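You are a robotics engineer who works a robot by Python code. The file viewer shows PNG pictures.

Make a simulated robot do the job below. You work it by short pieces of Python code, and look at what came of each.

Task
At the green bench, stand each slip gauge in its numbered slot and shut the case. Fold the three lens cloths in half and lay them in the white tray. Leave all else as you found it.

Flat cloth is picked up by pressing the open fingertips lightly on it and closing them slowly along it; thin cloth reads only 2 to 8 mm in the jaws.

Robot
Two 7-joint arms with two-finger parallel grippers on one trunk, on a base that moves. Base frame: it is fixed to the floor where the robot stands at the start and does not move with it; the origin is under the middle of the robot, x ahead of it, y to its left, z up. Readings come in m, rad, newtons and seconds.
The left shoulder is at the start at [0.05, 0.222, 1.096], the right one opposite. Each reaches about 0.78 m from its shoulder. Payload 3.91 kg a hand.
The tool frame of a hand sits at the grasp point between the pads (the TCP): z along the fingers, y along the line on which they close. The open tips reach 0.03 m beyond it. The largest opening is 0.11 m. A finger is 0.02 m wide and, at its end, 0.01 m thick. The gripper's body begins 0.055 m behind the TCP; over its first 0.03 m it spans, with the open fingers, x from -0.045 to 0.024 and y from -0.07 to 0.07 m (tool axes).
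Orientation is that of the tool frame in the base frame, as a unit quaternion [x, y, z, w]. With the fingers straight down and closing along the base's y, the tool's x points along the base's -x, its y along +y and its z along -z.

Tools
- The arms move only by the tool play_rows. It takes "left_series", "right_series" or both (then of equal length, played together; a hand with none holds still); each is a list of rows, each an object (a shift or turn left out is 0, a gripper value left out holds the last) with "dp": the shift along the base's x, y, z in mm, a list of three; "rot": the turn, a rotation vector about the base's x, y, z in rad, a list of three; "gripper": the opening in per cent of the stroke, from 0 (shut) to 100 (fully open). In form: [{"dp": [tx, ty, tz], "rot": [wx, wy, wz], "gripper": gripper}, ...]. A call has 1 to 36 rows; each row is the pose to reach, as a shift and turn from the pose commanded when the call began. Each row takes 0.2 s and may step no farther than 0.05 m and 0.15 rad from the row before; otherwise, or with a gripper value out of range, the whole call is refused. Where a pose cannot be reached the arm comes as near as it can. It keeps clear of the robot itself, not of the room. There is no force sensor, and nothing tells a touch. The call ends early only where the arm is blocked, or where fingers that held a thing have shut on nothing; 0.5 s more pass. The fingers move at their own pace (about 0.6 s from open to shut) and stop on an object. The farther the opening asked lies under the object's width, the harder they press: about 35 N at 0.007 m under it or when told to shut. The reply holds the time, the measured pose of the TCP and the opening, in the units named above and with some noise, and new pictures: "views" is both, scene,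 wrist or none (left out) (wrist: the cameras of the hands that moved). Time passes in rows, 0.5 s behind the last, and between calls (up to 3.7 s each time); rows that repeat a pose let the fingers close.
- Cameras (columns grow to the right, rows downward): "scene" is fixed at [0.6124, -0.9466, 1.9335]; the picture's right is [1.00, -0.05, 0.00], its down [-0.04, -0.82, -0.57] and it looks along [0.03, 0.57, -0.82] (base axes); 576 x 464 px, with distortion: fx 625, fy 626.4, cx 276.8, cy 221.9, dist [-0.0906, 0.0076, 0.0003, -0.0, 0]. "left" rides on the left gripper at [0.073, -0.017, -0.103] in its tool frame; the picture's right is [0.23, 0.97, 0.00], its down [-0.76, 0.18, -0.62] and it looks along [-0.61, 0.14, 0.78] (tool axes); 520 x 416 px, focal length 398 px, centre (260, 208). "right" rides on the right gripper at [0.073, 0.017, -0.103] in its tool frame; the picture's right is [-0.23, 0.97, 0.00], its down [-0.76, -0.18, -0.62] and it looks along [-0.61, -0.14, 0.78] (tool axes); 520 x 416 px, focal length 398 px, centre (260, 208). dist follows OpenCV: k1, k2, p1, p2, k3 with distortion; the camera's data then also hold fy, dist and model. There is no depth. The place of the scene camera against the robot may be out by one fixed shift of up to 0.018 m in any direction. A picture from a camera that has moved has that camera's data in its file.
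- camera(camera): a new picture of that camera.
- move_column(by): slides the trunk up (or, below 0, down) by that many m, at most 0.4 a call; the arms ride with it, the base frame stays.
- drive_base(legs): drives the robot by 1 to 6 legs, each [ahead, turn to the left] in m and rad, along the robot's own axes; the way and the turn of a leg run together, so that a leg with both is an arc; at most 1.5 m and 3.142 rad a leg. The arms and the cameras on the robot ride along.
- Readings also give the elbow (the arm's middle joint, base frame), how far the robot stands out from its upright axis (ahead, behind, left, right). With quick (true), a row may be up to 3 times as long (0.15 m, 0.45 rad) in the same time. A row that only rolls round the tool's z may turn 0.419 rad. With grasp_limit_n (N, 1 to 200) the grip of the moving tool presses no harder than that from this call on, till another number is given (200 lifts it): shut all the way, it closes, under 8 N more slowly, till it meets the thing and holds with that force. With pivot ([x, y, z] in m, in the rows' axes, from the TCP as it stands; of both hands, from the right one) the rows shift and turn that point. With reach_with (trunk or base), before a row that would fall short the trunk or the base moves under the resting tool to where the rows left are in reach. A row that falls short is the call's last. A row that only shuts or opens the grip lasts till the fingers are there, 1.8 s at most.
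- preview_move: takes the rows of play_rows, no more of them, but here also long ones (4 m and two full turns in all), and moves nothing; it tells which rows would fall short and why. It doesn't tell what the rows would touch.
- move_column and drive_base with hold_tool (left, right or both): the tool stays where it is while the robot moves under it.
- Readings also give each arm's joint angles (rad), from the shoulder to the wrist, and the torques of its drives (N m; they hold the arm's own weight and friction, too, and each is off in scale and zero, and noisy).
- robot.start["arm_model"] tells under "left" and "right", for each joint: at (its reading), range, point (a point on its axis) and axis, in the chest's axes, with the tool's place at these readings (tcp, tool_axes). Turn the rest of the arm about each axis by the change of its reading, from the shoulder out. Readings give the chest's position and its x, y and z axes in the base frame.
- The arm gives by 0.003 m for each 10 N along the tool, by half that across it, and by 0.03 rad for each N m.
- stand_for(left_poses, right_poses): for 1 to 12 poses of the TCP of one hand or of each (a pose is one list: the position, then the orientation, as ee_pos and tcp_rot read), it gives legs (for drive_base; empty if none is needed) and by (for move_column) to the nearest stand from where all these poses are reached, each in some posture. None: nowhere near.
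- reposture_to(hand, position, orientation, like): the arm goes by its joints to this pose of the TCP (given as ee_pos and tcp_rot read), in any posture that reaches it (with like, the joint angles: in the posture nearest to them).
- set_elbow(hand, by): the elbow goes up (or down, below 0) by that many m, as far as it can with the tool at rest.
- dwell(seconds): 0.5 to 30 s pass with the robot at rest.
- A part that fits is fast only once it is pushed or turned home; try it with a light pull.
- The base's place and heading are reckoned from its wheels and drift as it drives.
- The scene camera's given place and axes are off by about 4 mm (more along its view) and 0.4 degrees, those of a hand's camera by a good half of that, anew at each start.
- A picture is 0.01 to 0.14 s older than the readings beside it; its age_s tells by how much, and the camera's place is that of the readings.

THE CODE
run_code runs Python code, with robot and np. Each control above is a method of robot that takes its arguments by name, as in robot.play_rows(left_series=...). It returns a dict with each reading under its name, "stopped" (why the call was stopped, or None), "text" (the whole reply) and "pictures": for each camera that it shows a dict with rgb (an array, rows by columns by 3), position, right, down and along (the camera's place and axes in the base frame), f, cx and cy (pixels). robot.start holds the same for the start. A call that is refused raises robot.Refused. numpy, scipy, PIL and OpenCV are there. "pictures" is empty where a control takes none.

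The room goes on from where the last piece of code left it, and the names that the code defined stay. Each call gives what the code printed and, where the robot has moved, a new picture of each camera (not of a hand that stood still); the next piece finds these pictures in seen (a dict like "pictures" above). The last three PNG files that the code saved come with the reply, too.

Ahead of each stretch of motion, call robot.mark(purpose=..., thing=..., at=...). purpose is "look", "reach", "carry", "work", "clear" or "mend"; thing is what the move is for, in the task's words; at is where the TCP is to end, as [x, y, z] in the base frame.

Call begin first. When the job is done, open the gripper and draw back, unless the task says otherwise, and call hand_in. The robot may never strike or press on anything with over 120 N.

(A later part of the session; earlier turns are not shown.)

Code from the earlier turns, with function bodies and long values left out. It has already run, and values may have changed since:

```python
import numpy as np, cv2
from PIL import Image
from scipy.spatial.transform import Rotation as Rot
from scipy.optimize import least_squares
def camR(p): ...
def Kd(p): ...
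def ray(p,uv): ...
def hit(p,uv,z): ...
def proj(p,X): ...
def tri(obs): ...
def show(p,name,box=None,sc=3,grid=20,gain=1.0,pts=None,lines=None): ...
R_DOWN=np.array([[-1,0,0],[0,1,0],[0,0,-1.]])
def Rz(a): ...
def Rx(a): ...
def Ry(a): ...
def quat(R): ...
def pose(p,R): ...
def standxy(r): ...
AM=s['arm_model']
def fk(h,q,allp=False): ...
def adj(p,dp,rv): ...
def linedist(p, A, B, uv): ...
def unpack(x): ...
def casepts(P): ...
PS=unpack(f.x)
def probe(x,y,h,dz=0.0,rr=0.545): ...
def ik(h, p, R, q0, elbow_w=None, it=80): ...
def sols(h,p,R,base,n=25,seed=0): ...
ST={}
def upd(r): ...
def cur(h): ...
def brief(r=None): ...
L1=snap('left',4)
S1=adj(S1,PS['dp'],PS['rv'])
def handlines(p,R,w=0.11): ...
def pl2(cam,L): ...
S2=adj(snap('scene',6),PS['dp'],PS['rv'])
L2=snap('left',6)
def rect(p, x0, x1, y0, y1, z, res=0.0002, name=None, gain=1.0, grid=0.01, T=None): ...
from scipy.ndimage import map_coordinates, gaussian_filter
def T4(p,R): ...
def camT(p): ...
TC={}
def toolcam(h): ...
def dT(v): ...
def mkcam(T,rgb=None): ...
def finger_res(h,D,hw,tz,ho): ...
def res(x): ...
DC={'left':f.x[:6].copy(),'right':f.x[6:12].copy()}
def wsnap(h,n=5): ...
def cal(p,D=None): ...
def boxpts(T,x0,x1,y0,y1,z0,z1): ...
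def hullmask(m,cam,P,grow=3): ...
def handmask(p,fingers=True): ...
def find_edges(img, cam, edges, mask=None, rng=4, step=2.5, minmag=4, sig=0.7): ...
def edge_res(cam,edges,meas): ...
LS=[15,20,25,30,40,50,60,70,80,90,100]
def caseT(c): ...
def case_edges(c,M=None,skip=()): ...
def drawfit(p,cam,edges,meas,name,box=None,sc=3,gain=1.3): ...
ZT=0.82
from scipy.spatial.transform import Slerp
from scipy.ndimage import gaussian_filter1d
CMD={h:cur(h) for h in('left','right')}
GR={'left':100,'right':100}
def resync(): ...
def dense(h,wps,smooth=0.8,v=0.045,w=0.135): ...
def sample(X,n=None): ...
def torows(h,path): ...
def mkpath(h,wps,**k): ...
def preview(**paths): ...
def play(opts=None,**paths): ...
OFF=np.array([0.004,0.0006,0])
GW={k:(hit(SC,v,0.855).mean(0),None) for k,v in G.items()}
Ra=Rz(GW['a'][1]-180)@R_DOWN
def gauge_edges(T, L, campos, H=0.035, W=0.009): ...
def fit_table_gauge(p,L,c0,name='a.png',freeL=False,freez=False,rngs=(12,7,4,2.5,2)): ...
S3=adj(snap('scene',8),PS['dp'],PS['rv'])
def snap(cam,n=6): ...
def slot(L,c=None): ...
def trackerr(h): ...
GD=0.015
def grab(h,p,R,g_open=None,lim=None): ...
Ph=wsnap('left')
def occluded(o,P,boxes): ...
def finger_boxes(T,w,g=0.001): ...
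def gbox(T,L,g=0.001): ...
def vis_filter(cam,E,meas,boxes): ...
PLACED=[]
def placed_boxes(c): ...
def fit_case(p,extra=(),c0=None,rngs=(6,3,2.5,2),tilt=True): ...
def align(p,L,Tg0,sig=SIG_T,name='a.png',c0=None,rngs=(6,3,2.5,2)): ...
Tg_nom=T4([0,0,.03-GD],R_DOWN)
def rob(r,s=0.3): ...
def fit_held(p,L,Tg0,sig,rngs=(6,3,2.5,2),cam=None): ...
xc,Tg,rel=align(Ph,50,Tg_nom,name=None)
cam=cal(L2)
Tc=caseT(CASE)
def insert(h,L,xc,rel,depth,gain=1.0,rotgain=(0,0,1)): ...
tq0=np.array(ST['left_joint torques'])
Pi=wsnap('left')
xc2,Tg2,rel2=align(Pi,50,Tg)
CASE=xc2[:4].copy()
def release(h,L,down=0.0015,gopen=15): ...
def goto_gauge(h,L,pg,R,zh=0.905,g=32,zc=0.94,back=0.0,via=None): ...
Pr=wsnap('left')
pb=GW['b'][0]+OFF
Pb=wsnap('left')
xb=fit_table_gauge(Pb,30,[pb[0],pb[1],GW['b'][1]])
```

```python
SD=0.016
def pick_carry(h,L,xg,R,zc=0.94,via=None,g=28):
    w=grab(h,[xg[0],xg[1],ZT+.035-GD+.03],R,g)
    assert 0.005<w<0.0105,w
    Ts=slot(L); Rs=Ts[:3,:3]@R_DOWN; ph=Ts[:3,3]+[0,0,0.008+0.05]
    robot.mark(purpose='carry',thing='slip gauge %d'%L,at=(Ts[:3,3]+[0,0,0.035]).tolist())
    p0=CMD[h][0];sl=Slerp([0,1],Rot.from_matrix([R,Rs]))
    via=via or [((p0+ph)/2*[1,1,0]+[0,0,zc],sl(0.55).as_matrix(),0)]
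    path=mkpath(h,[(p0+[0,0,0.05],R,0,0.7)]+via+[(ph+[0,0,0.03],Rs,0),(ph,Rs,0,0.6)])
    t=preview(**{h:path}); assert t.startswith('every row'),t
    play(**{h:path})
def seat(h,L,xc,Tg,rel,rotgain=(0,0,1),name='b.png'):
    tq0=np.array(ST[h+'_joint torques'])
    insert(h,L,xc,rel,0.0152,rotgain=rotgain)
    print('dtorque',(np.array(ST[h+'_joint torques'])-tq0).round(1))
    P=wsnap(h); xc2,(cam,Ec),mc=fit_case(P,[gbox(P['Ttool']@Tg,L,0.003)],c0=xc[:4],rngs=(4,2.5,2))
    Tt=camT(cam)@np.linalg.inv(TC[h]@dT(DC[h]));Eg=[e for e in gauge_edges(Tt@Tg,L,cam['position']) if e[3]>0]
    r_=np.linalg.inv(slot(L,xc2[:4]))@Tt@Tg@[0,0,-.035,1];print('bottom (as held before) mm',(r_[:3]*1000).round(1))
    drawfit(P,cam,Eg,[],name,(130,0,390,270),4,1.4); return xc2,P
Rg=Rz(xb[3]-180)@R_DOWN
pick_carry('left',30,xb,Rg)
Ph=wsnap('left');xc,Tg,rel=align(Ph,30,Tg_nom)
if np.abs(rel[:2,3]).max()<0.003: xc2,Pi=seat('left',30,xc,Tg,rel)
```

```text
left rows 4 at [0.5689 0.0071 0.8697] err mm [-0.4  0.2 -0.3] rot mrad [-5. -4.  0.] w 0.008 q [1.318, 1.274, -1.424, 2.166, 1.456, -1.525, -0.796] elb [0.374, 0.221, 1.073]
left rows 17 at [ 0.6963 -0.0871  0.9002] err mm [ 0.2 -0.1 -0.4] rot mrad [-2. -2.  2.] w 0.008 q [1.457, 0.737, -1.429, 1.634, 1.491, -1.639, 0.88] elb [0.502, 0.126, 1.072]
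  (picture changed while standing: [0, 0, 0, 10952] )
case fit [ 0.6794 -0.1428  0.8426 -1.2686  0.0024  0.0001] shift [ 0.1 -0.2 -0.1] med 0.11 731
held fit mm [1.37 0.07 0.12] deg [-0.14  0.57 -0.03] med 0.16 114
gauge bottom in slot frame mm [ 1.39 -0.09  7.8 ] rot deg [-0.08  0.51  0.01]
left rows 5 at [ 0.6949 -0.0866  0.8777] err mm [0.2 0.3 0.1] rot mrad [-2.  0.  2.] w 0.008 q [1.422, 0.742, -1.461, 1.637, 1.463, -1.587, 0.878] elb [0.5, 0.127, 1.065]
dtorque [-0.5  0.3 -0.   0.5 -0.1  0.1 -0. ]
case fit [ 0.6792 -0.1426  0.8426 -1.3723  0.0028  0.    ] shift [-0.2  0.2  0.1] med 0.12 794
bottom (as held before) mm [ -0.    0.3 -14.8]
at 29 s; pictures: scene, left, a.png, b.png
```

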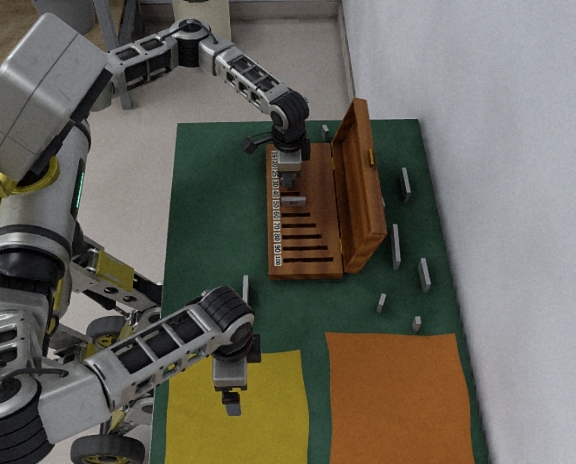

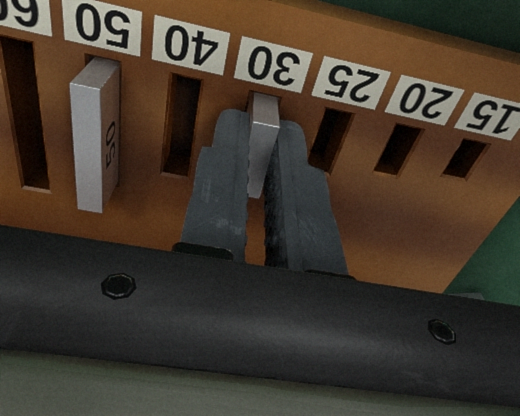

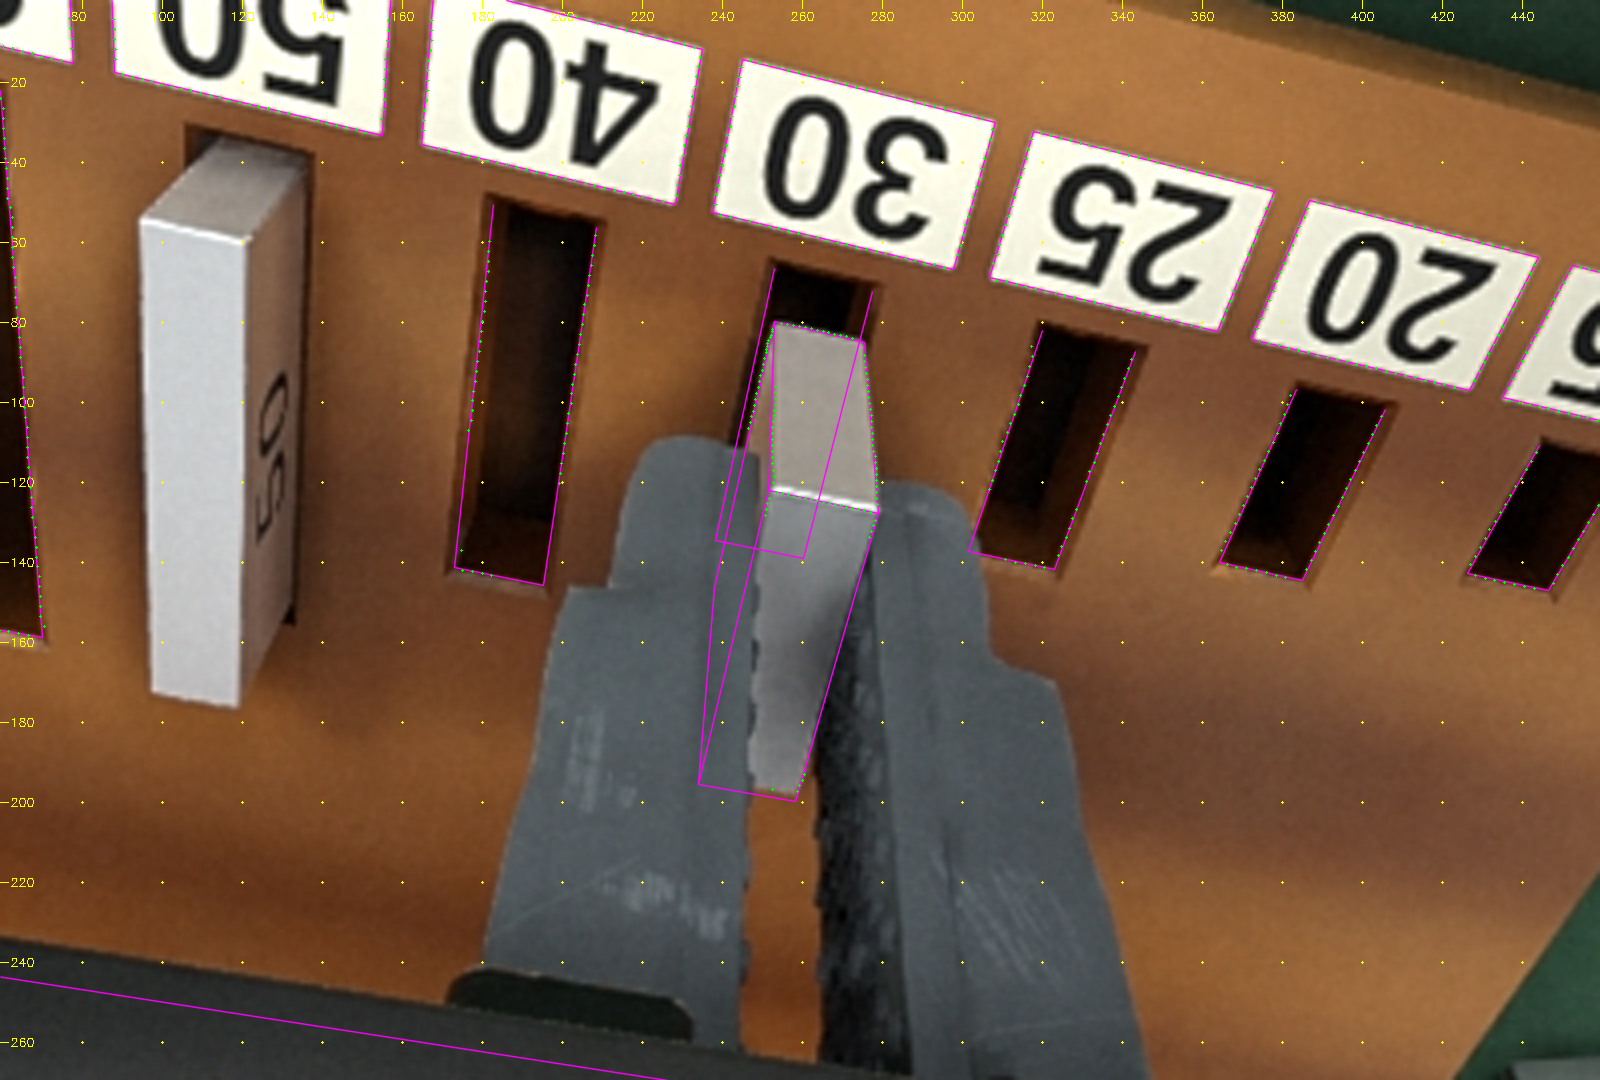

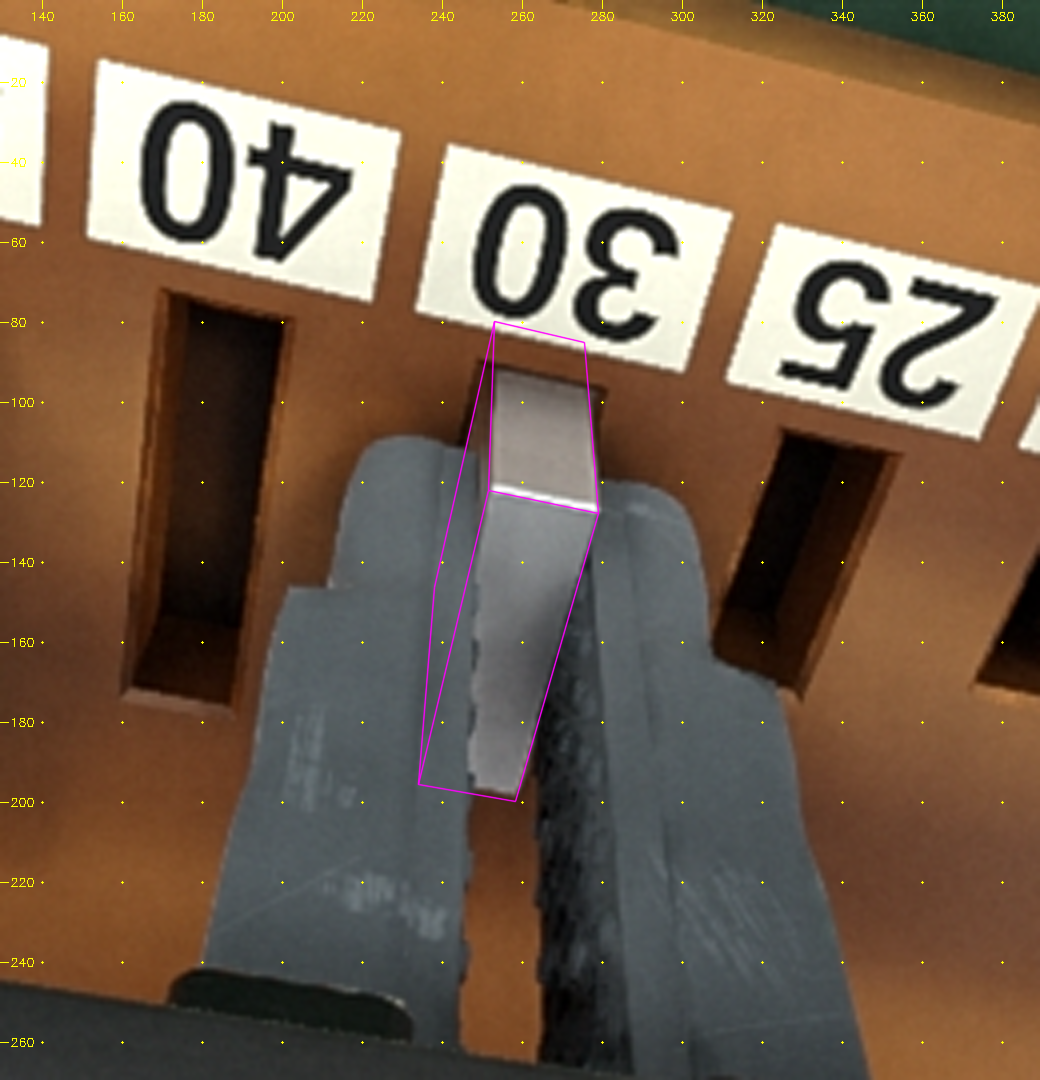

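```python
def hand_boxes(h,T,w):
    sg=-1 if h=='left' else 1; B=[]
    for a in(1,-1):
        yy=lambda u,v:(min(a*u,a*v),max(a*u,a*v))
        for (u,v,z0,z1,hx) in((w/2,w/2+.0105,.01,.03,.01),(w/2,w/2+.016,-.03,.01,.0105),(w/2-.002,w/2+.018,-.06,-.028,.012)):
            y0,y1=yy(u,v);B.append(('finger',T,[-hx,y0,z0],[hx,y1,z1]))
    B.append(('body',T,[-.024,-.058,-.102],[.024,.058,-.055]))
    B.append(('side',T,[-.046,-.018,-.112],[-.024,.018,-.066]))
    B.append(('flange',T,[-.033,-.033,-.15],[.033,.033,-.102]))
    B.append(('wrist',T,[-.04,-.04,-.23],[.04,.04,-.15]))
    Tc=T@TC[h];B.append(('cam',Tc,[-.014,-.014,-.028],[.014,.014,.001]))
    return B
def boxlines(B):
    L=[]
    for n,T,lo,hi in B:
        c=boxpts(T,lo[0],hi[0],lo[1],hi[1],lo[2],hi[2])
        L+=[(c[i],c[i|b]) for i in range(8) for b in(1,2,4) if not i&b]
    return L
Tsh=T4(-OFF,np.eye(3))
c1=show(S3,None,(140,30,230,140),8,20,gain=1.5,lines=pl2(S3,boxlines(hand_boxes('left',Tsh@T4([0.48,0.0435,0.9201],Ra),0.0448))))
c2=show(S2,None,(235,90,335,220),7,20,gain=1.5,lines=pl2(S2,boxlines(hand_boxes('left',Tsh@L2['Ttool'],0.11))))
Image.fromarray(c1).save('a.png');Image.fromarray(c2).save('b.png')
c3=show(S1,'c.png',(190,300,320,440),7,20,gain=1.5,lines=pl2(S1,boxlines(hand_boxes('left',T4([-.0115,-.0105,0],np.eye(3))@T4(L1['Ttool'][:3,3],Rz(-1.1)@L1['Ttool'][:3,:3]),0.11))))
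```

```text
at 29 s; pictures: a.png, b.png, c.png
```

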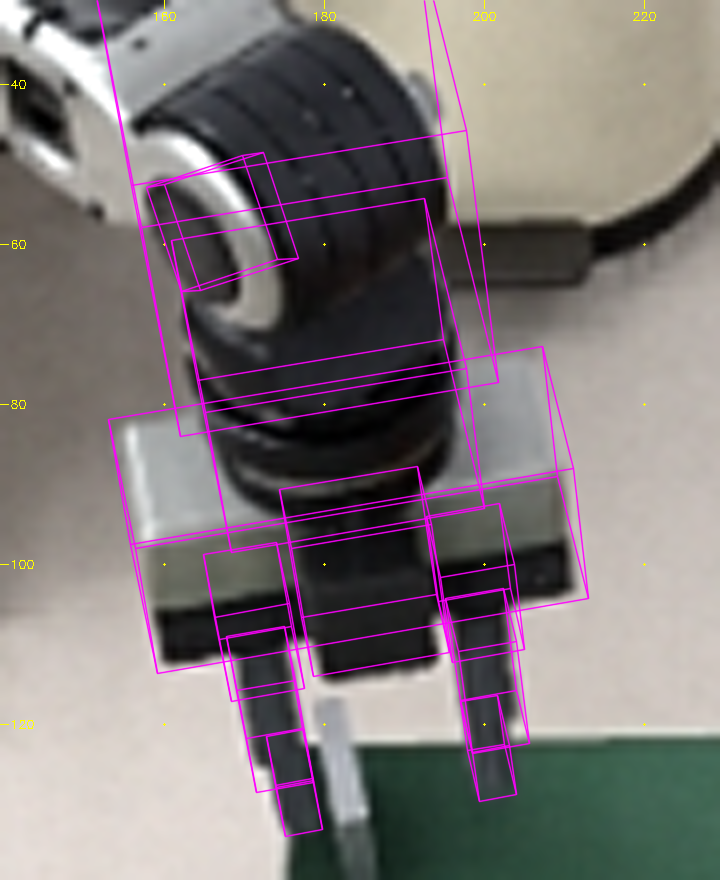

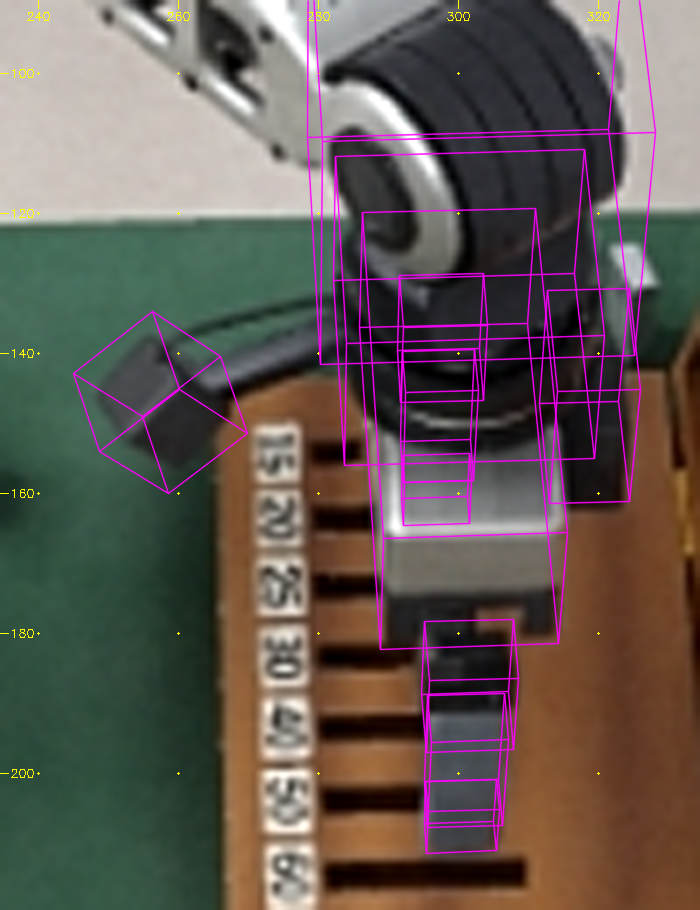

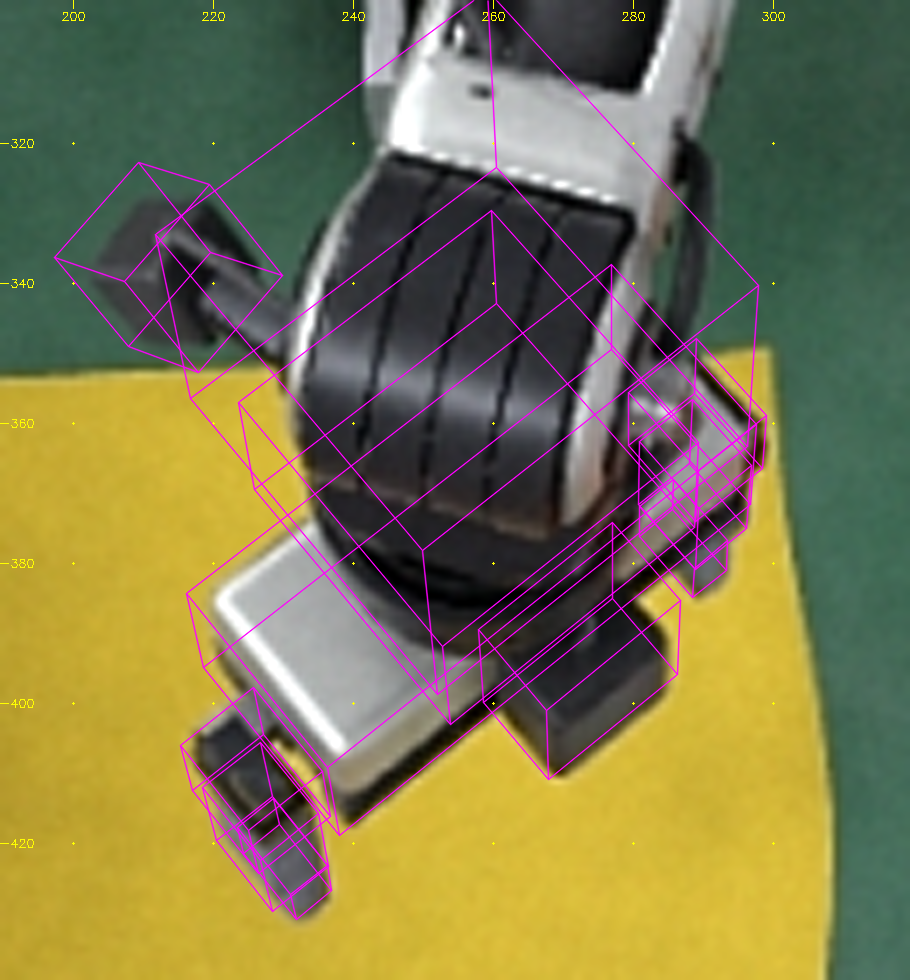

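```python
def hand_boxes(h,T,w):
    B=[]
    for a in(1,-1):
        yy=lambda u,v:(min(a*u,a*v),max(a*u,a*v))
        for (u,v,z0,z1,hx) in((w/2,w/2+.0105,.01,.03,.01),(w/2,w/2+.016,-.03,.01,.0105),(w/2-.002,w/2+.018,-.06,-.028,.012)):
            y0,y1=yy(u,v);B.append(('finger',T,[-hx,y0,z0],[hx,y1,z1]))
    B.append(('body',T,[-.024,-.056,-.10],[.024,.056,-.055]))
    B.append(('side',T,[-.046,-.017,-.11],[-.024,.017,-.06]))
    B.append(('flange',T,[-.033,-.033,-.15],[.033,.033,-.10]))
    Tc=T@TC[h];B.append(('cam',Tc,[-.013,-.013,-.025],[.013,.013,.004]))
    return B
CASE=xc2[:4].copy(); CASE_W=np.r_[CASE[:3]-OFF,-1.35]
def W2O(): return caseT(CASE)@np.linalg.inv(caseT(CASE_W))
LID=[105.0]; LEFT={}; WALLGAP=0.008
for k,L in dict(c=20,d=70,e=90,f=60,g=25,h=15,i=80).items(): LEFT[L]=T4(np.r_[GW[k][0][:2],ZT+.035],Rz(GW[k][1]))
def obstacles(skip=()):
    A=W2O();Tc=A@T4([PS['cx'],PS['cy'],ZT],Rz(PS['cyaw']));Lx,Ly=PS['Lx'],PS['Ly'];O=[]
    O.append(('case',Tc,[-Lx/2,-Ly/2,0],[Lx/2,Ly/2,PS['hc']]))
    Tl=Tc@T4([Lx/2+PS['gap'],0,PS['hc']],Ry(LID[0]))
    O.append(('lid',Tl,[-Lx-PS['gap'],-Ly/2,0],[-PS['gap'],Ly/2,PS['tl']]))
    O.append(('latch',Tl,[-Lx-PS['gap']-.016,-.02,.008],[-Lx,.02,.02]))
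    Tt=A@T4([PS['tx'],PS['ty'],ZT],Rz(PS['tyaw']))
    O.append(('bench',Tt,[0,-1.25,-.04],[PS['td'],0,0])); O.append(('wall',Tt,[PS['td']+WALLGAP,-2,-1],[1,2,2]))
    for L,T in LEFT.items():
        if L not in skip and L not in PLACED: O.append(('g%d'%L,)+gbox(A@T,L,0))
    for L in PLACED:
        if L not in skip: O.append(('p%d'%L,)+gbox(slot(L)@T4([0,0,.035-SD],np.eye(3)),L,0))
    return [o for o in O if o[0] not in skip]
def sdf(P,T,lo,hi):
    q=(P-T[:3,3])@T[:3,:3];d=np.maximum(np.array(lo)-q,q-np.array(hi))
    return np.linalg.norm(np.maximum(d,0),axis=1)+np.minimum(d.max(1),0)
def surf(T,lo,hi,st=0.006):
    ax=[np.linspace(lo[k],hi[k],max(2,int((hi[k]-lo[k])/st)+2)) for k in range(3)]
    Gd=np.stack(np.meshgrid(*ax,indexing='ij'),-1);m=np.ones(Gd.shape[:3],bool);m[1:-1,1:-1,1:-1]=False
    return Gd[m]@T[:3,:3].T+T[:3,3]
def chestT(): return T4(ST['chest position'],np.array(ST['chest axes']).T)
def clearance(h,path,skip=(),held=None,minw=0.008,sub=2,verbose=True,start=None,Tch=None,q0=None,thr=0.03):
    O=obstacles(skip);Tch=chestT() if Tch is None else Tch;Ti=np.linalg.inv(Tch);q=np.array(ST[h+'_joint angles'] if q0 is None else q0);best={};prev=start or (CMD[h][0],CMD[h][1],GR[h]);worst=0;lo,hi=np.array(AM[h]['range']).T;marg=9
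    for i,(p,R,g) in enumerate(path):
        sl=Slerp([0,1],Rot.from_matrix([prev[1],R]))
        for t in np.arange(1,sub+1)/sub:
            T=T4(prev[0]*(1-t)+p*t,sl(t).as_matrix());w=max(minw,(prev[2]*(1-t)+g*t)*.0011)
            parts=[(n,surf(Tb,a,b),0) for n,Tb,a,b in hand_boxes(h,T,w)]
            if held: parts.append(('held',surf(*gbox(T@held[1],held[0],0)),0))
            M=Ti@T;q,e=ik(h,M[:3,3],M[:3,:3],q,it=25);worst=max(worst,e);marg=min(marg,np.minimum(q-lo,hi-q).min())
            J=fk(h,q,True)[2]@Tch[:3,:3].T+Tch[:3,3];u=np.linspace(0,1,30)[:,None]
            parts+=[('upper',J[1]*(1-u)+J[3]*u,.05),('fore',J[3]*(1-u)+J[5]*u,.043),('elbow',J[3:4],.06),('wrist',J[5:7],.05)]
            for on,To,a,b in O:
                for n,P,r in parts:
                    d=sdf(P,To,a,b).min()-r
                    if on not in best or d<best[on][0]: best[on]=(d,n,i)
        prev=(p,R,g)
    if verbose: print('clear:',{k:(round(float(v[0])*1000),v[1],v[2]) for k,v in best.items() if v[0]<thr},'ik err %.4f margin %.2f'%(worst,marg),'q',q.round(2),'elbow',J[3].round(3))
    return best,q
def gauge_o(L):
    T=W2O()@LEFT[L]; return T[:3,3],np.degrees(np.arctan2(T[1,0],T[0,0]))
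def lean(R,a): return R@Ry(a)   # about the closing axis
pc,yc=gauge_o(20)
Rc=lean(Rz(yc-180)@R_DOWN,-8); print(Rc[:,2])
def tcp_for(pg,R,gd=GD): return np.r_[pg[:2],ZT+.035]+R[:,2]*(gd-.03)-np.array([0,0,0])
tg=tcp_for(pc,Rc,0.014);hv=tg+[0,0,0.035]-Rc[:,0]*0.0
p0,R0_=CMD['left']
wps=[(np.r_[p0[:2],0.922],R0_,15,0.7),([0.715,0.02,0.94],Slerp([0,1],Rot.from_matrix([R0_,Rc]))(0.65).as_matrix(),28),(hv+[-0.01,0.012,0.012],Rc,30),(hv,Rc,30,0.7)]
PLACED.append(30);path=mkpath('left',wps);clearance('left',path+[(tg,Rc,28)],skip=(30,));PLACED.remove(30)
print(len(path),preview(left=path+[(tg,Rc,28)]))
```

```text
[ 0.0252 -0.1369 -0.9903]
clear: {'case': (10, 'finger', 0), 'lid': (13, 'side', 14), 'bench': (20, 'finger', 14), 'g20': (11, 'finger', 14)} ik err 0.0000 margin 0.34 q [ 1.42  0.73 -1.39  0.92  1.57 -1.51 -1.21] elbow [0.502 0.125 1.065]
14 every row is in reach
at 29 s; pictures: scene
```

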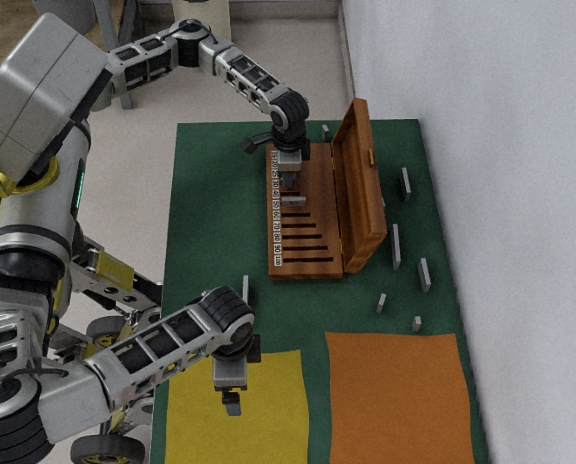

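```python
release('left',30,down=0.0005)
robot.mark(purpose='reach',thing='slip gauge 20',at=tg.tolist())
play(left=mkpath('left',wps))
Pc=wsnap('left')
xg=fit_table_gauge(Pc,20,[pc[0],pc[1],yc])
_=fit_table_gauge(Pc,20,[xg[0],xg[1],xg[3]],name=None,freeL=True,rngs=(3,2))
show(Pc,'b.png',(0,0,520,320),3,gain=1.5)
```

```text
left rows 2 at [ 0.695  -0.0866  0.8767] err mm [ 0.3  0.3 -0.4] rot mrad [-2. -2.  2.] w 0.0161 q [1.421, 0.74, -1.461, 1.635, 1.461, -1.585, 0.878] elb [0.5, 0.127, 1.064]
left rows 14 at [0.7931 0.0651 0.9053] err mm [ 0.2  0.3 -0.5] rot mrad [-1. -0.  1.] w 0.0315 q [1.463, 0.737, -1.353, 0.929, 1.55, -1.587, -1.192] elb [0.502, 0.126, 1.077]
gauge fit [  0.7928   0.0647   0.855  106.2993  20.    ] shift mm [-0.5  2.1 -0. ] med res 0.27 195
gauge fit [  0.7928   0.0648   0.855  106.2837  19.7111] shift mm [-0.  0.  0.] med res 0.26 192
at 33 s; pictures: scene, left, a.png, b.png
```

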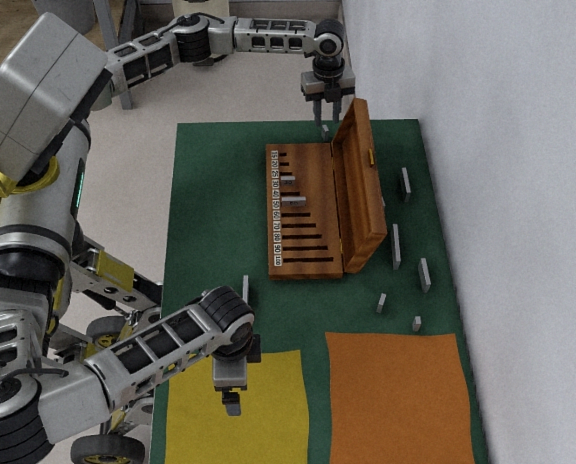

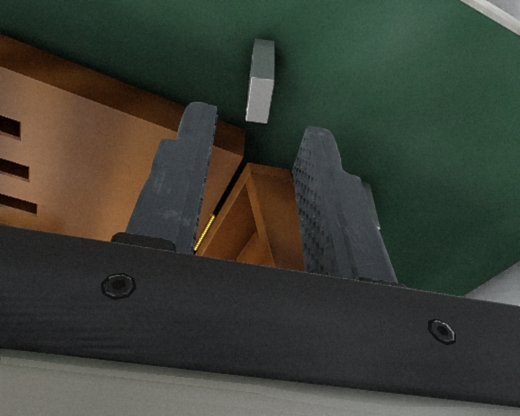

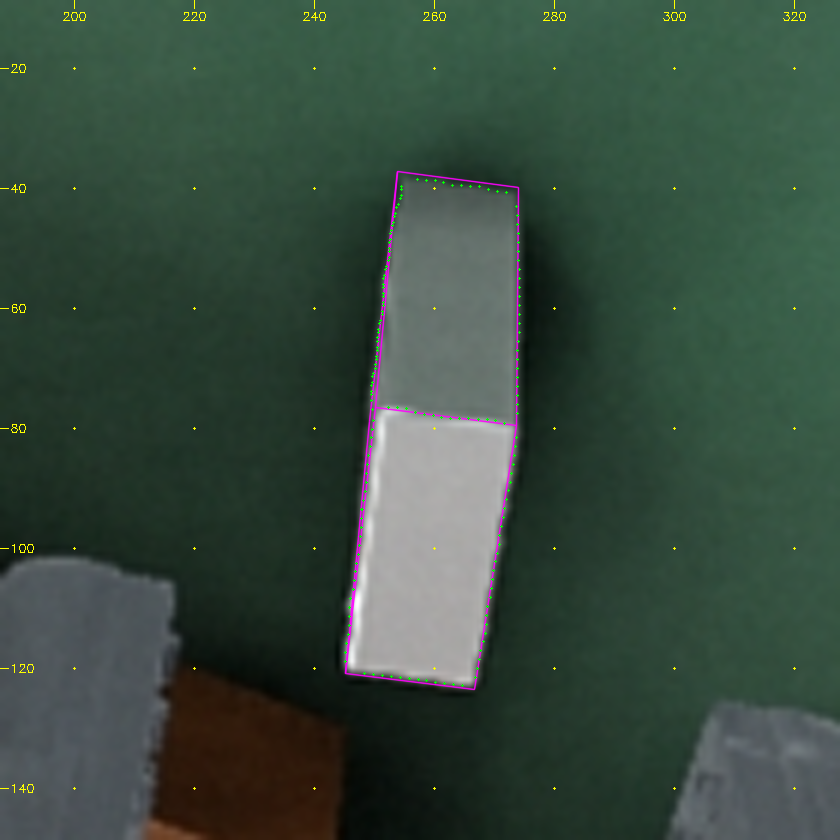

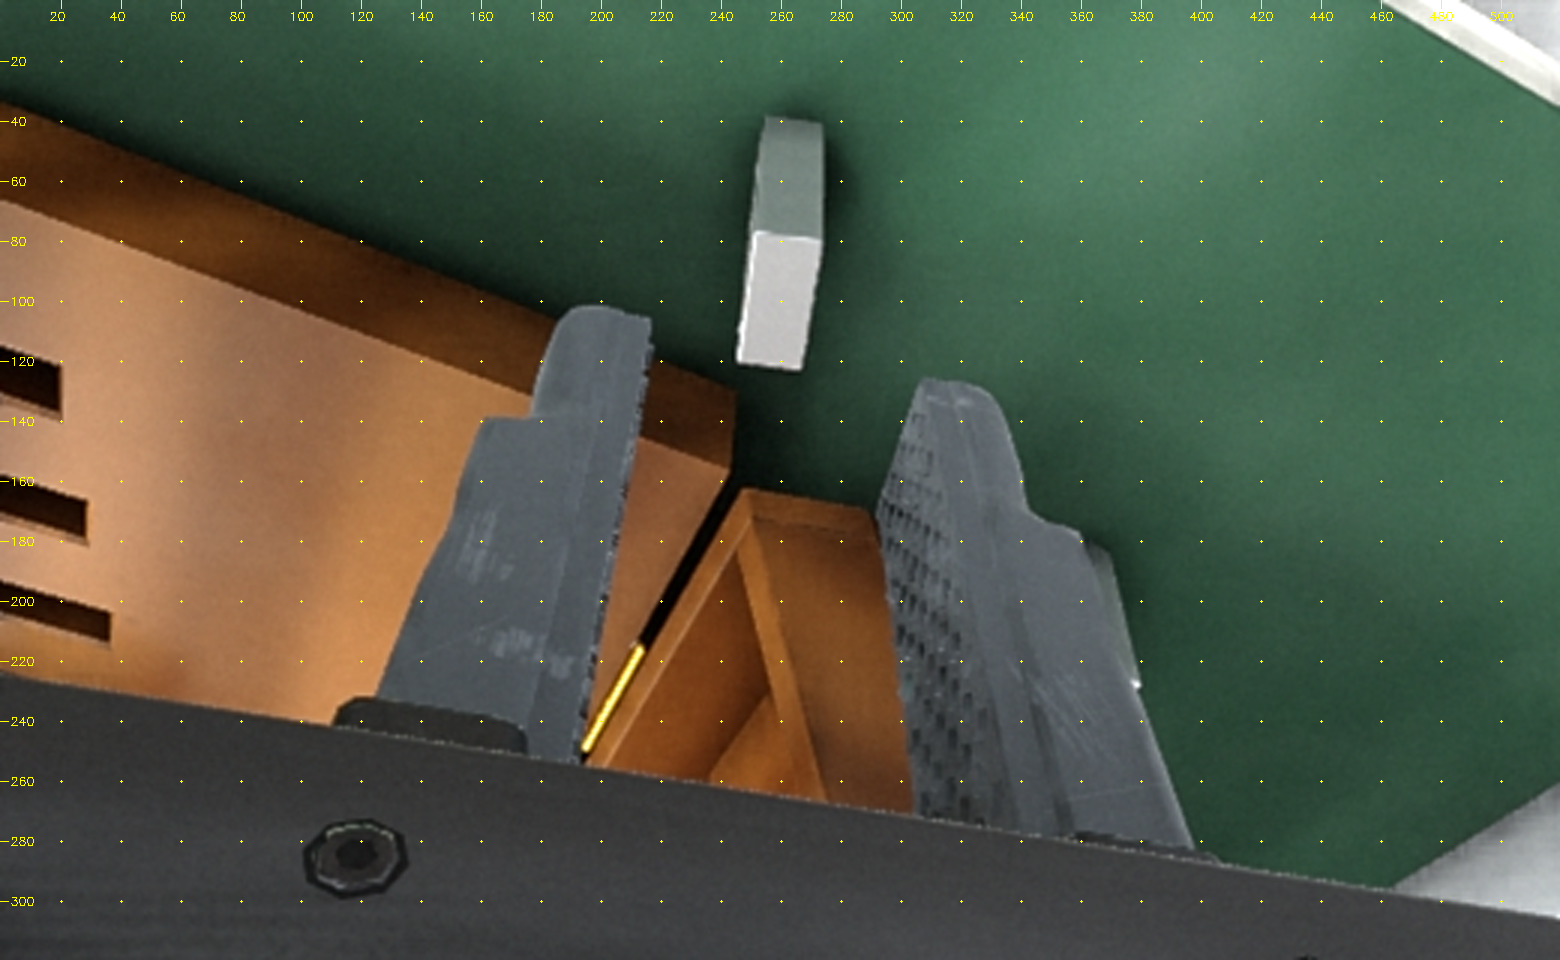

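```python
cam=cal(Pc)
print('hidden corner',hit(cam,(369.5,184),.82),hit(cam,(379.7,228),.855),'back edge',hit(cam,[(465,295),(519,261.5)],.82))
O={o[0]:o for o in obstacles()}
show(Pc,'b.png',(100,60,520,320),3,gain=1.5,lines=[(proj(cam,a),proj(cam,b)) for a,b in boxlines([O['case']])]+[(proj(cam,(O['lid'][1]@np.r_[u,1])[:3]),proj(cam,(O['lid'][1]@np.r_[v,1])[:3])) for u,v in[([-.002,.172,0],[-.08,.172,0]),([-.002,.172,0],[-.002,.172,.029]),([-.002,.172,0],[-.002,0,0])]]+[(proj(cam,(O['bench'][1]@[PS['td'],-.02,0,1])[:3]),proj(cam,(O['bench'][1]@[PS['td'],-.4,0,1])[:3]))])
def slot_tool(L,Tg,hover,flip=False):
    T=slot(L)@T4([0,0,.035+hover],Rz(180 if flip else 0))@np.linalg.inv(Tg); return T[:3,3],T[:3,:3]
def grasp_pose(xg,yaw_off=-180,ln=0,gd=GD):
    Rg=Rz(xg[3]+yaw_off);R=lean(Rg@R_DOWN,ln);p=tcp_for(xg,R,gd)
    return p,R,np.linalg.inv(T4(p,R))@T4([xg[0],xg[1],ZT+.035],Rg)
tg,Rc,Tg0=grasp_pose(xg,-180,-10,0.014)
ph,Rs=slot_tool(20,Tg0,0.008)
sl=Slerp([0,1],Rot.from_matrix([Rc,Rs]))
cw=[(tg+[-0.002,0.006,0.045],Rc,0,0.7),([0.735,0.045,0.935],sl(0.3).as_matrix(),0),(ph+[0,0,0.03],Rs,0),(ph,Rs,0,0.6)]
sv=CMD['left'];clearance('left',[(tg,Rc,28)],skip=(20,));CMD['left']=(tg,Rc);g_=GR['left'];GR['left']=0
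clearance('left',mkpath('left',cw),skip=(20,),held=(20,Tg0));CMD['left']=sv;GR['left']=g_
```

```text
hidden corner [0.8821 0.0207 0.82  ] [0.8815 0.0211 0.855 ] back edge [[ 1.0211 -0.049   0.82  ]
 [ 1.0224  0.002   0.82  ]]
clear: {'case': (19, 'finger', 0), 'lid': (16, 'side', 0), 'bench': (19, 'finger', 0)} ik err 0.0000 margin 0.46 q [ 1.39  0.76 -1.34  0.94  1.56 -1.5  -1.11] elbow [0.496 0.131 1.06 ]
clear: {'case': (8, 'held', 13), 'lid': (18, 'side', 0), 'bench': (4, 'held', 0)} ik err 0.0000 margin 0.42 q [ 1.4   0.96 -1.38  1.82  1.36 -1.53  0.83] elbow [0.454 0.175 1.069]
at 33 s; pictures: b.png
```

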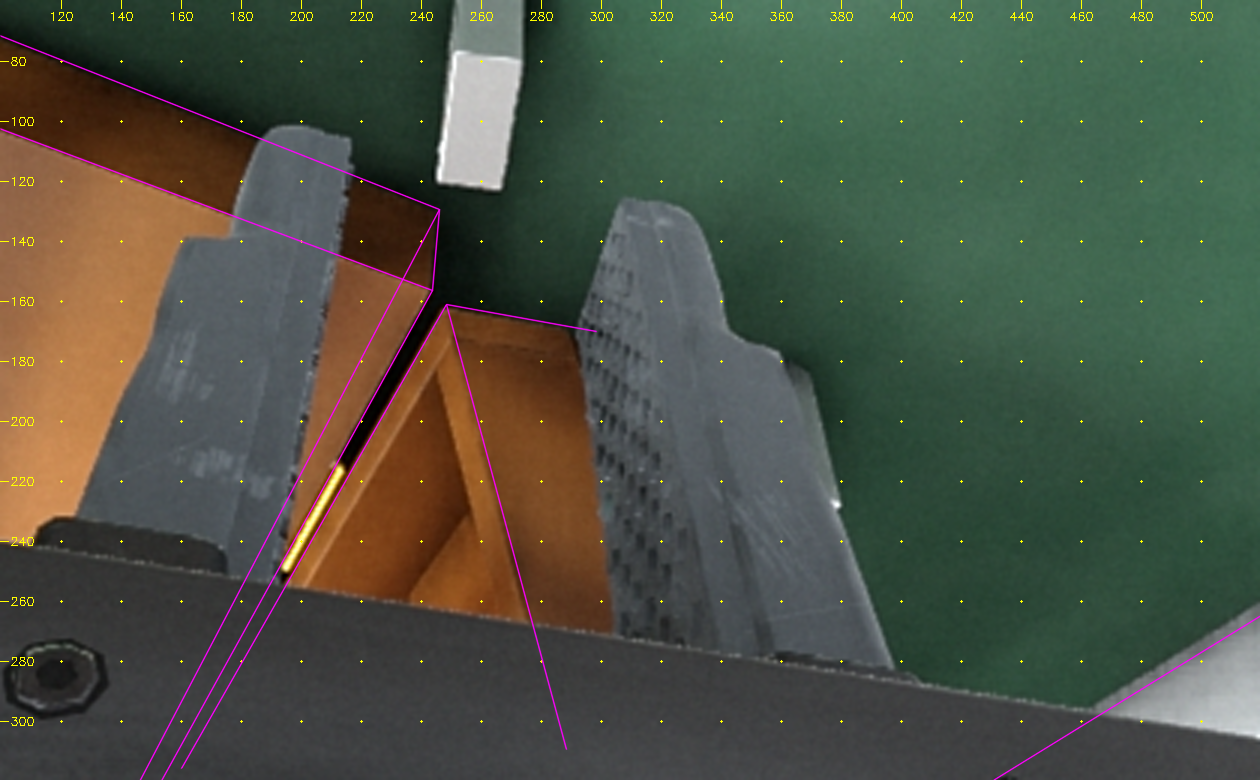

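```python
PS['td']-=0.004
w=grab('left',tg,Rc,28); assert 0.005<w<0.0105
Pg=wsnap('left')
robot.mark(purpose='carry',thing='slip gauge 20',at=slot_tool(20,Tg0,-0.0155)[0].tolist())
play(left=mkpath('left',cw))
Ph=wsnap('left');xc,Tg,rel=align(Ph,20,Tg0)
if np.abs(rel[:2,3]).max()<0.003 and np.abs(Rot.from_matrix(rel[:3,:3]).as_rotvec()).max()<0.025: xc2,Pi=seat('left',20,xc,Tg,rel)
```

```text
left rows 4 at [0.792  0.0675 0.8705] err mm [ 0.1  0.4 -0.3] rot mrad [ 3. -3. -1.] w 0.008 q [1.415, 0.764, -1.398, 0.948, 1.595, -1.478, -1.108] elb [0.496, 0.133, 1.064]
  (picture changed while standing: [0, 0, 0, 6274] )
left rows 14 at [ 0.6896 -0.0303  0.9014] err mm [0.  0.5 0. ] rot mrad [ 0. -2. -0.] w 0.008 q [1.424, 0.969, -1.405, 1.826, 1.37, -1.515, 0.836] elb [0.453, 0.175, 1.072]
case fit [ 0.6793 -0.1429  0.8428 -1.3431  0.0011  0.0002] shift [ 0.1 -0.3  0.2] med 0.1 502
held fit mm [ 1.33  0.13 -0.07] deg [-0.02  0.18 -0.01] med 0.1 93
gauge bottom in slot frame mm [1.17 0.86 7.79] rot deg [ 0.08  0.03 -0.09]
left rows 5 at [ 0.6884 -0.0312  0.8784] err mm [0.  0.5 0. ] rot mrad [ 2. -4. -3.] w 0.0077 q [1.377, 0.967, -1.422, 1.826, 1.33, -1.47, 0.841] elb [0.452, 0.175, 1.063]
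dtorque [ 0.2 -0.2 -0.5 -0.2 -0.  -0.  -0.1]
case fit [ 0.6794 -0.1427  0.8428 -1.3548  0.0012  0.0011] shift [0.  0.2 0. ] med 0.11 539
bottom (as held before) mm [  0.   -0.1 -15.3]
at 39 s; pictures: scene, left, a.png, b.png
```

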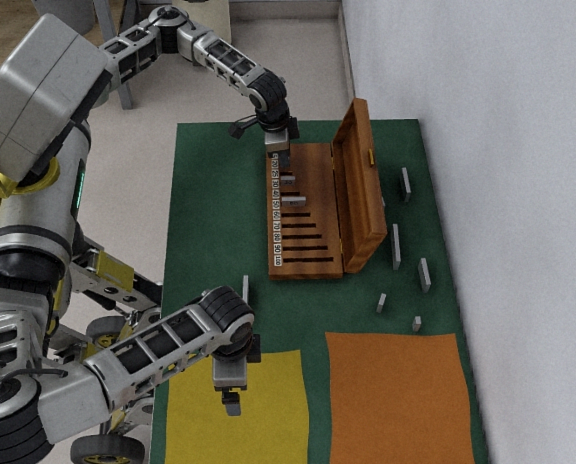

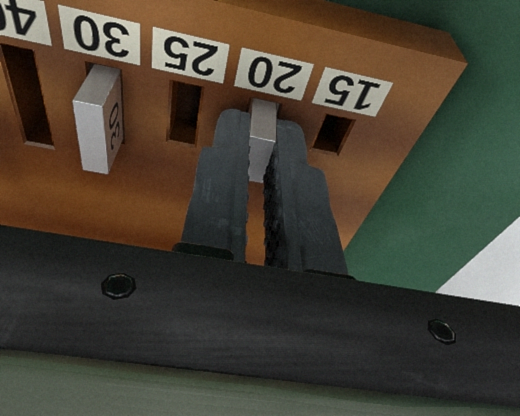

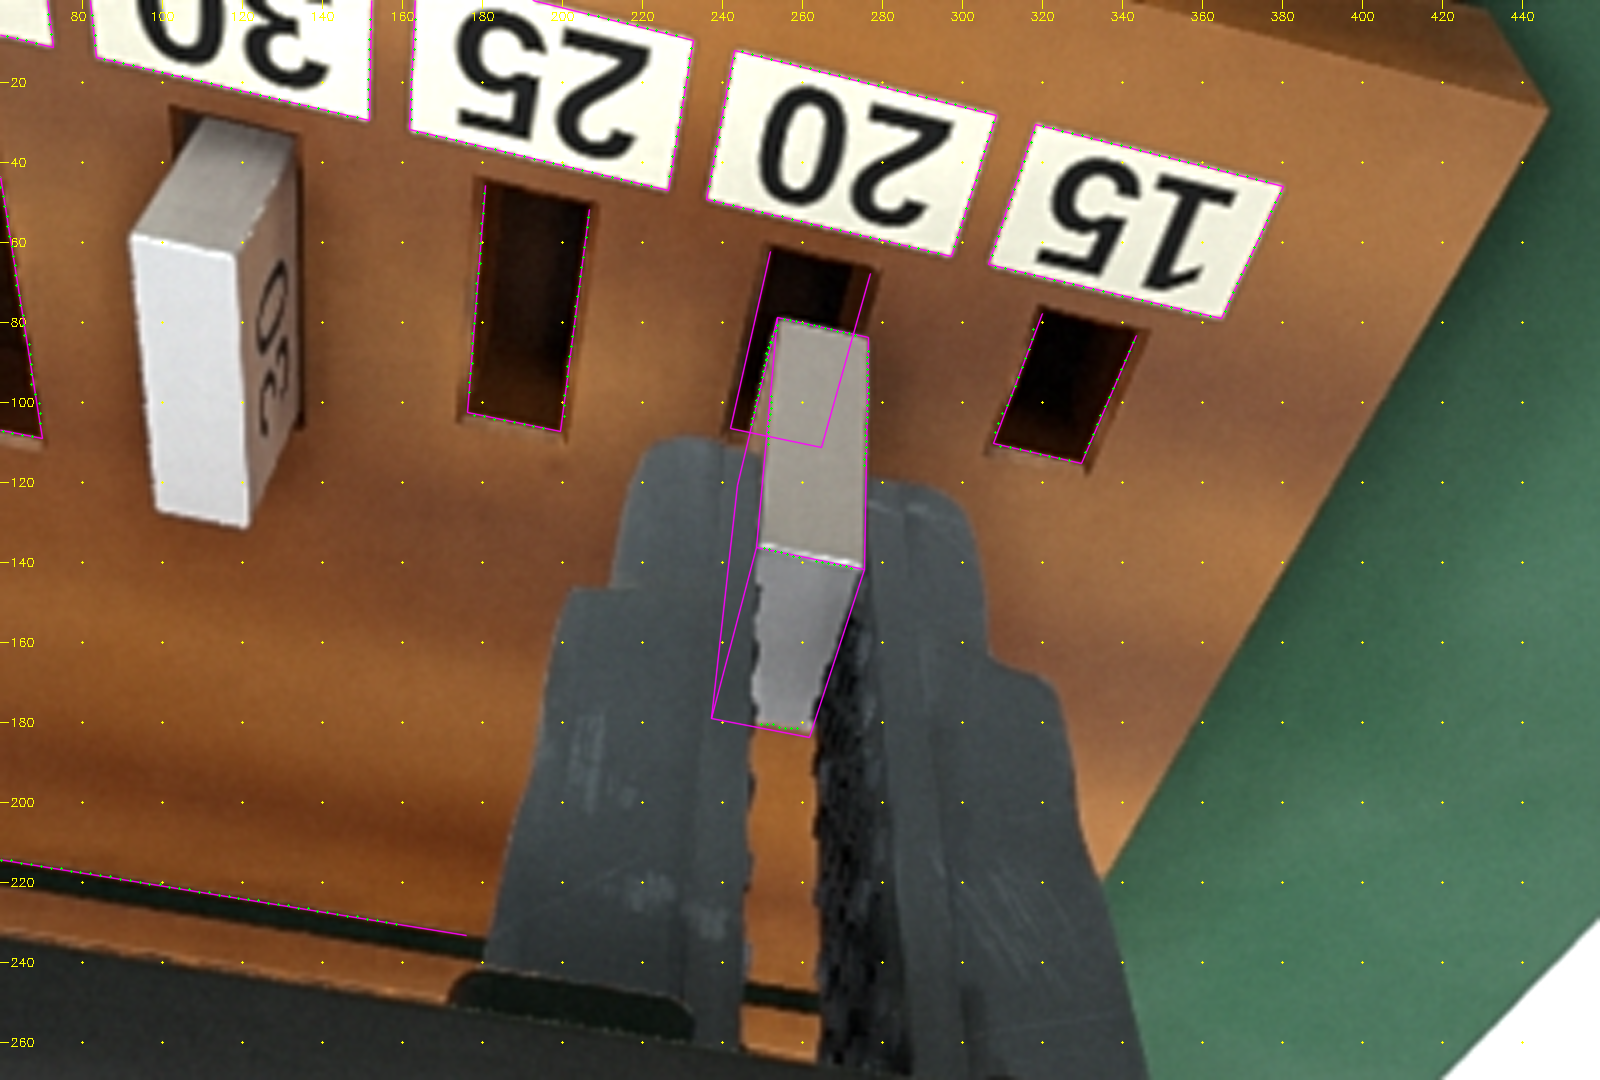

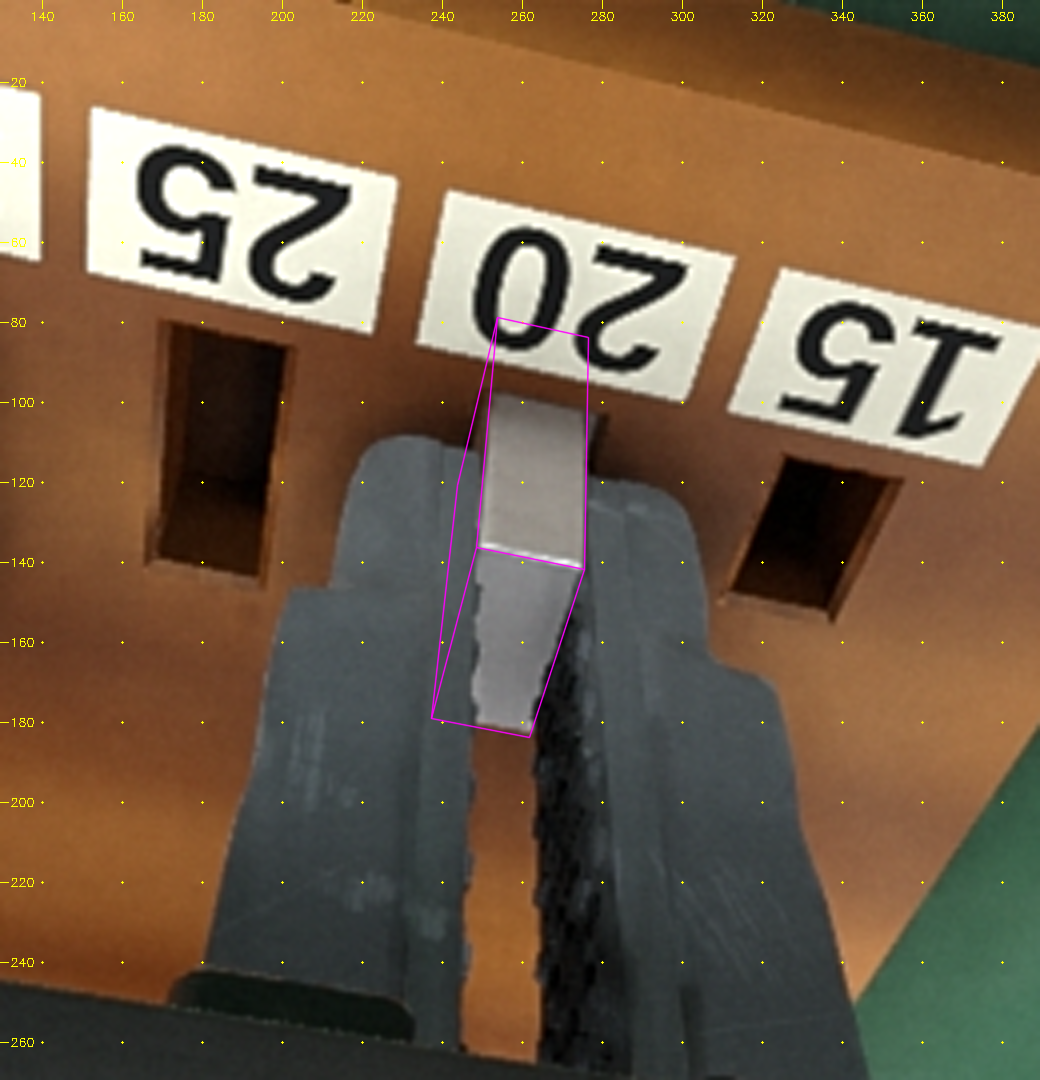

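```python
CASE=xc2[:4].copy()
release('left',20,down=0.0003)
pg,yg=gauge_o(80);Rg=Rz(yg-180)@R_DOWN
p0,R0_=CMD['left'];hv=np.r_[pg[:2],0.908]+Rg[:,0]*0.008
wps=[(np.r_[p0[:2],0.922],R0_,15,0.7),(np.r_[(p0+hv)[:2]/2,0.94],Slerp([0,1],Rot.from_matrix([R0_,Rg]))(0.5).as_matrix(),30),(hv+[0,0,0.018],Rg,30),(hv,Rg,30,0.7)]
path=mkpath('left',wps);clearance('left',path,skip=(20,));t=preview(left=path);print(t)
assert t.startswith('every row')
robot.mark(purpose='reach',thing='slip gauge 80',at=[float(pg[0]),float(pg[1]),0.87])
play(left=path)
Pp=wsnap('left')
xg=fit_table_gauge(Pp,80,[pg[0],pg[1],yg])
_=fit_table_gauge(Pp,80,[xg[0],xg[1],xg[3]],name=None,freeL=True,rngs=(3,2))
```

```text
left rows 2 at [ 0.6884 -0.0312  0.8784] err mm [0.  0.5 0.3] rot mrad [ 2. -2. -3.] w 0.0168 q [1.377, 0.967, -1.422, 1.826, 1.33, -1.47, 0.843] elb [0.452, 0.175, 1.063]
clear: {'case': (8, 'finger', 0), 'g80': (26, 'finger', 15), 'p30': (28, 'finger', 0)} ik err 0.0000 margin 0.34 q [ 1.51  0.04 -1.49  1.56  1.51 -1.64 -0.1 ] elbow [ 0.565 -0.067  1.078]
every row is in reach
left rows 16 at [ 0.5968 -0.3529  0.9078] err mm [-0.2  0.3 -0.2] rot mrad [0. 0. 2.] w 0.0318 q [1.517, 0.045, -1.506, 1.566, 1.517, -1.634, -0.096] elb [0.565, -0.067, 1.081]
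gauge fit [ 0.5962 -0.359   0.855  86.5127 80.    ] shift mm [-0.4  2.3  0. ] med res 0.1 401
gauge fit [ 0.5962 -0.3584  0.855  86.504  78.8317] shift mm [0.  0.6 0. ] med res 0.1 405
at 43 s; pictures: scene, left, a.png
```

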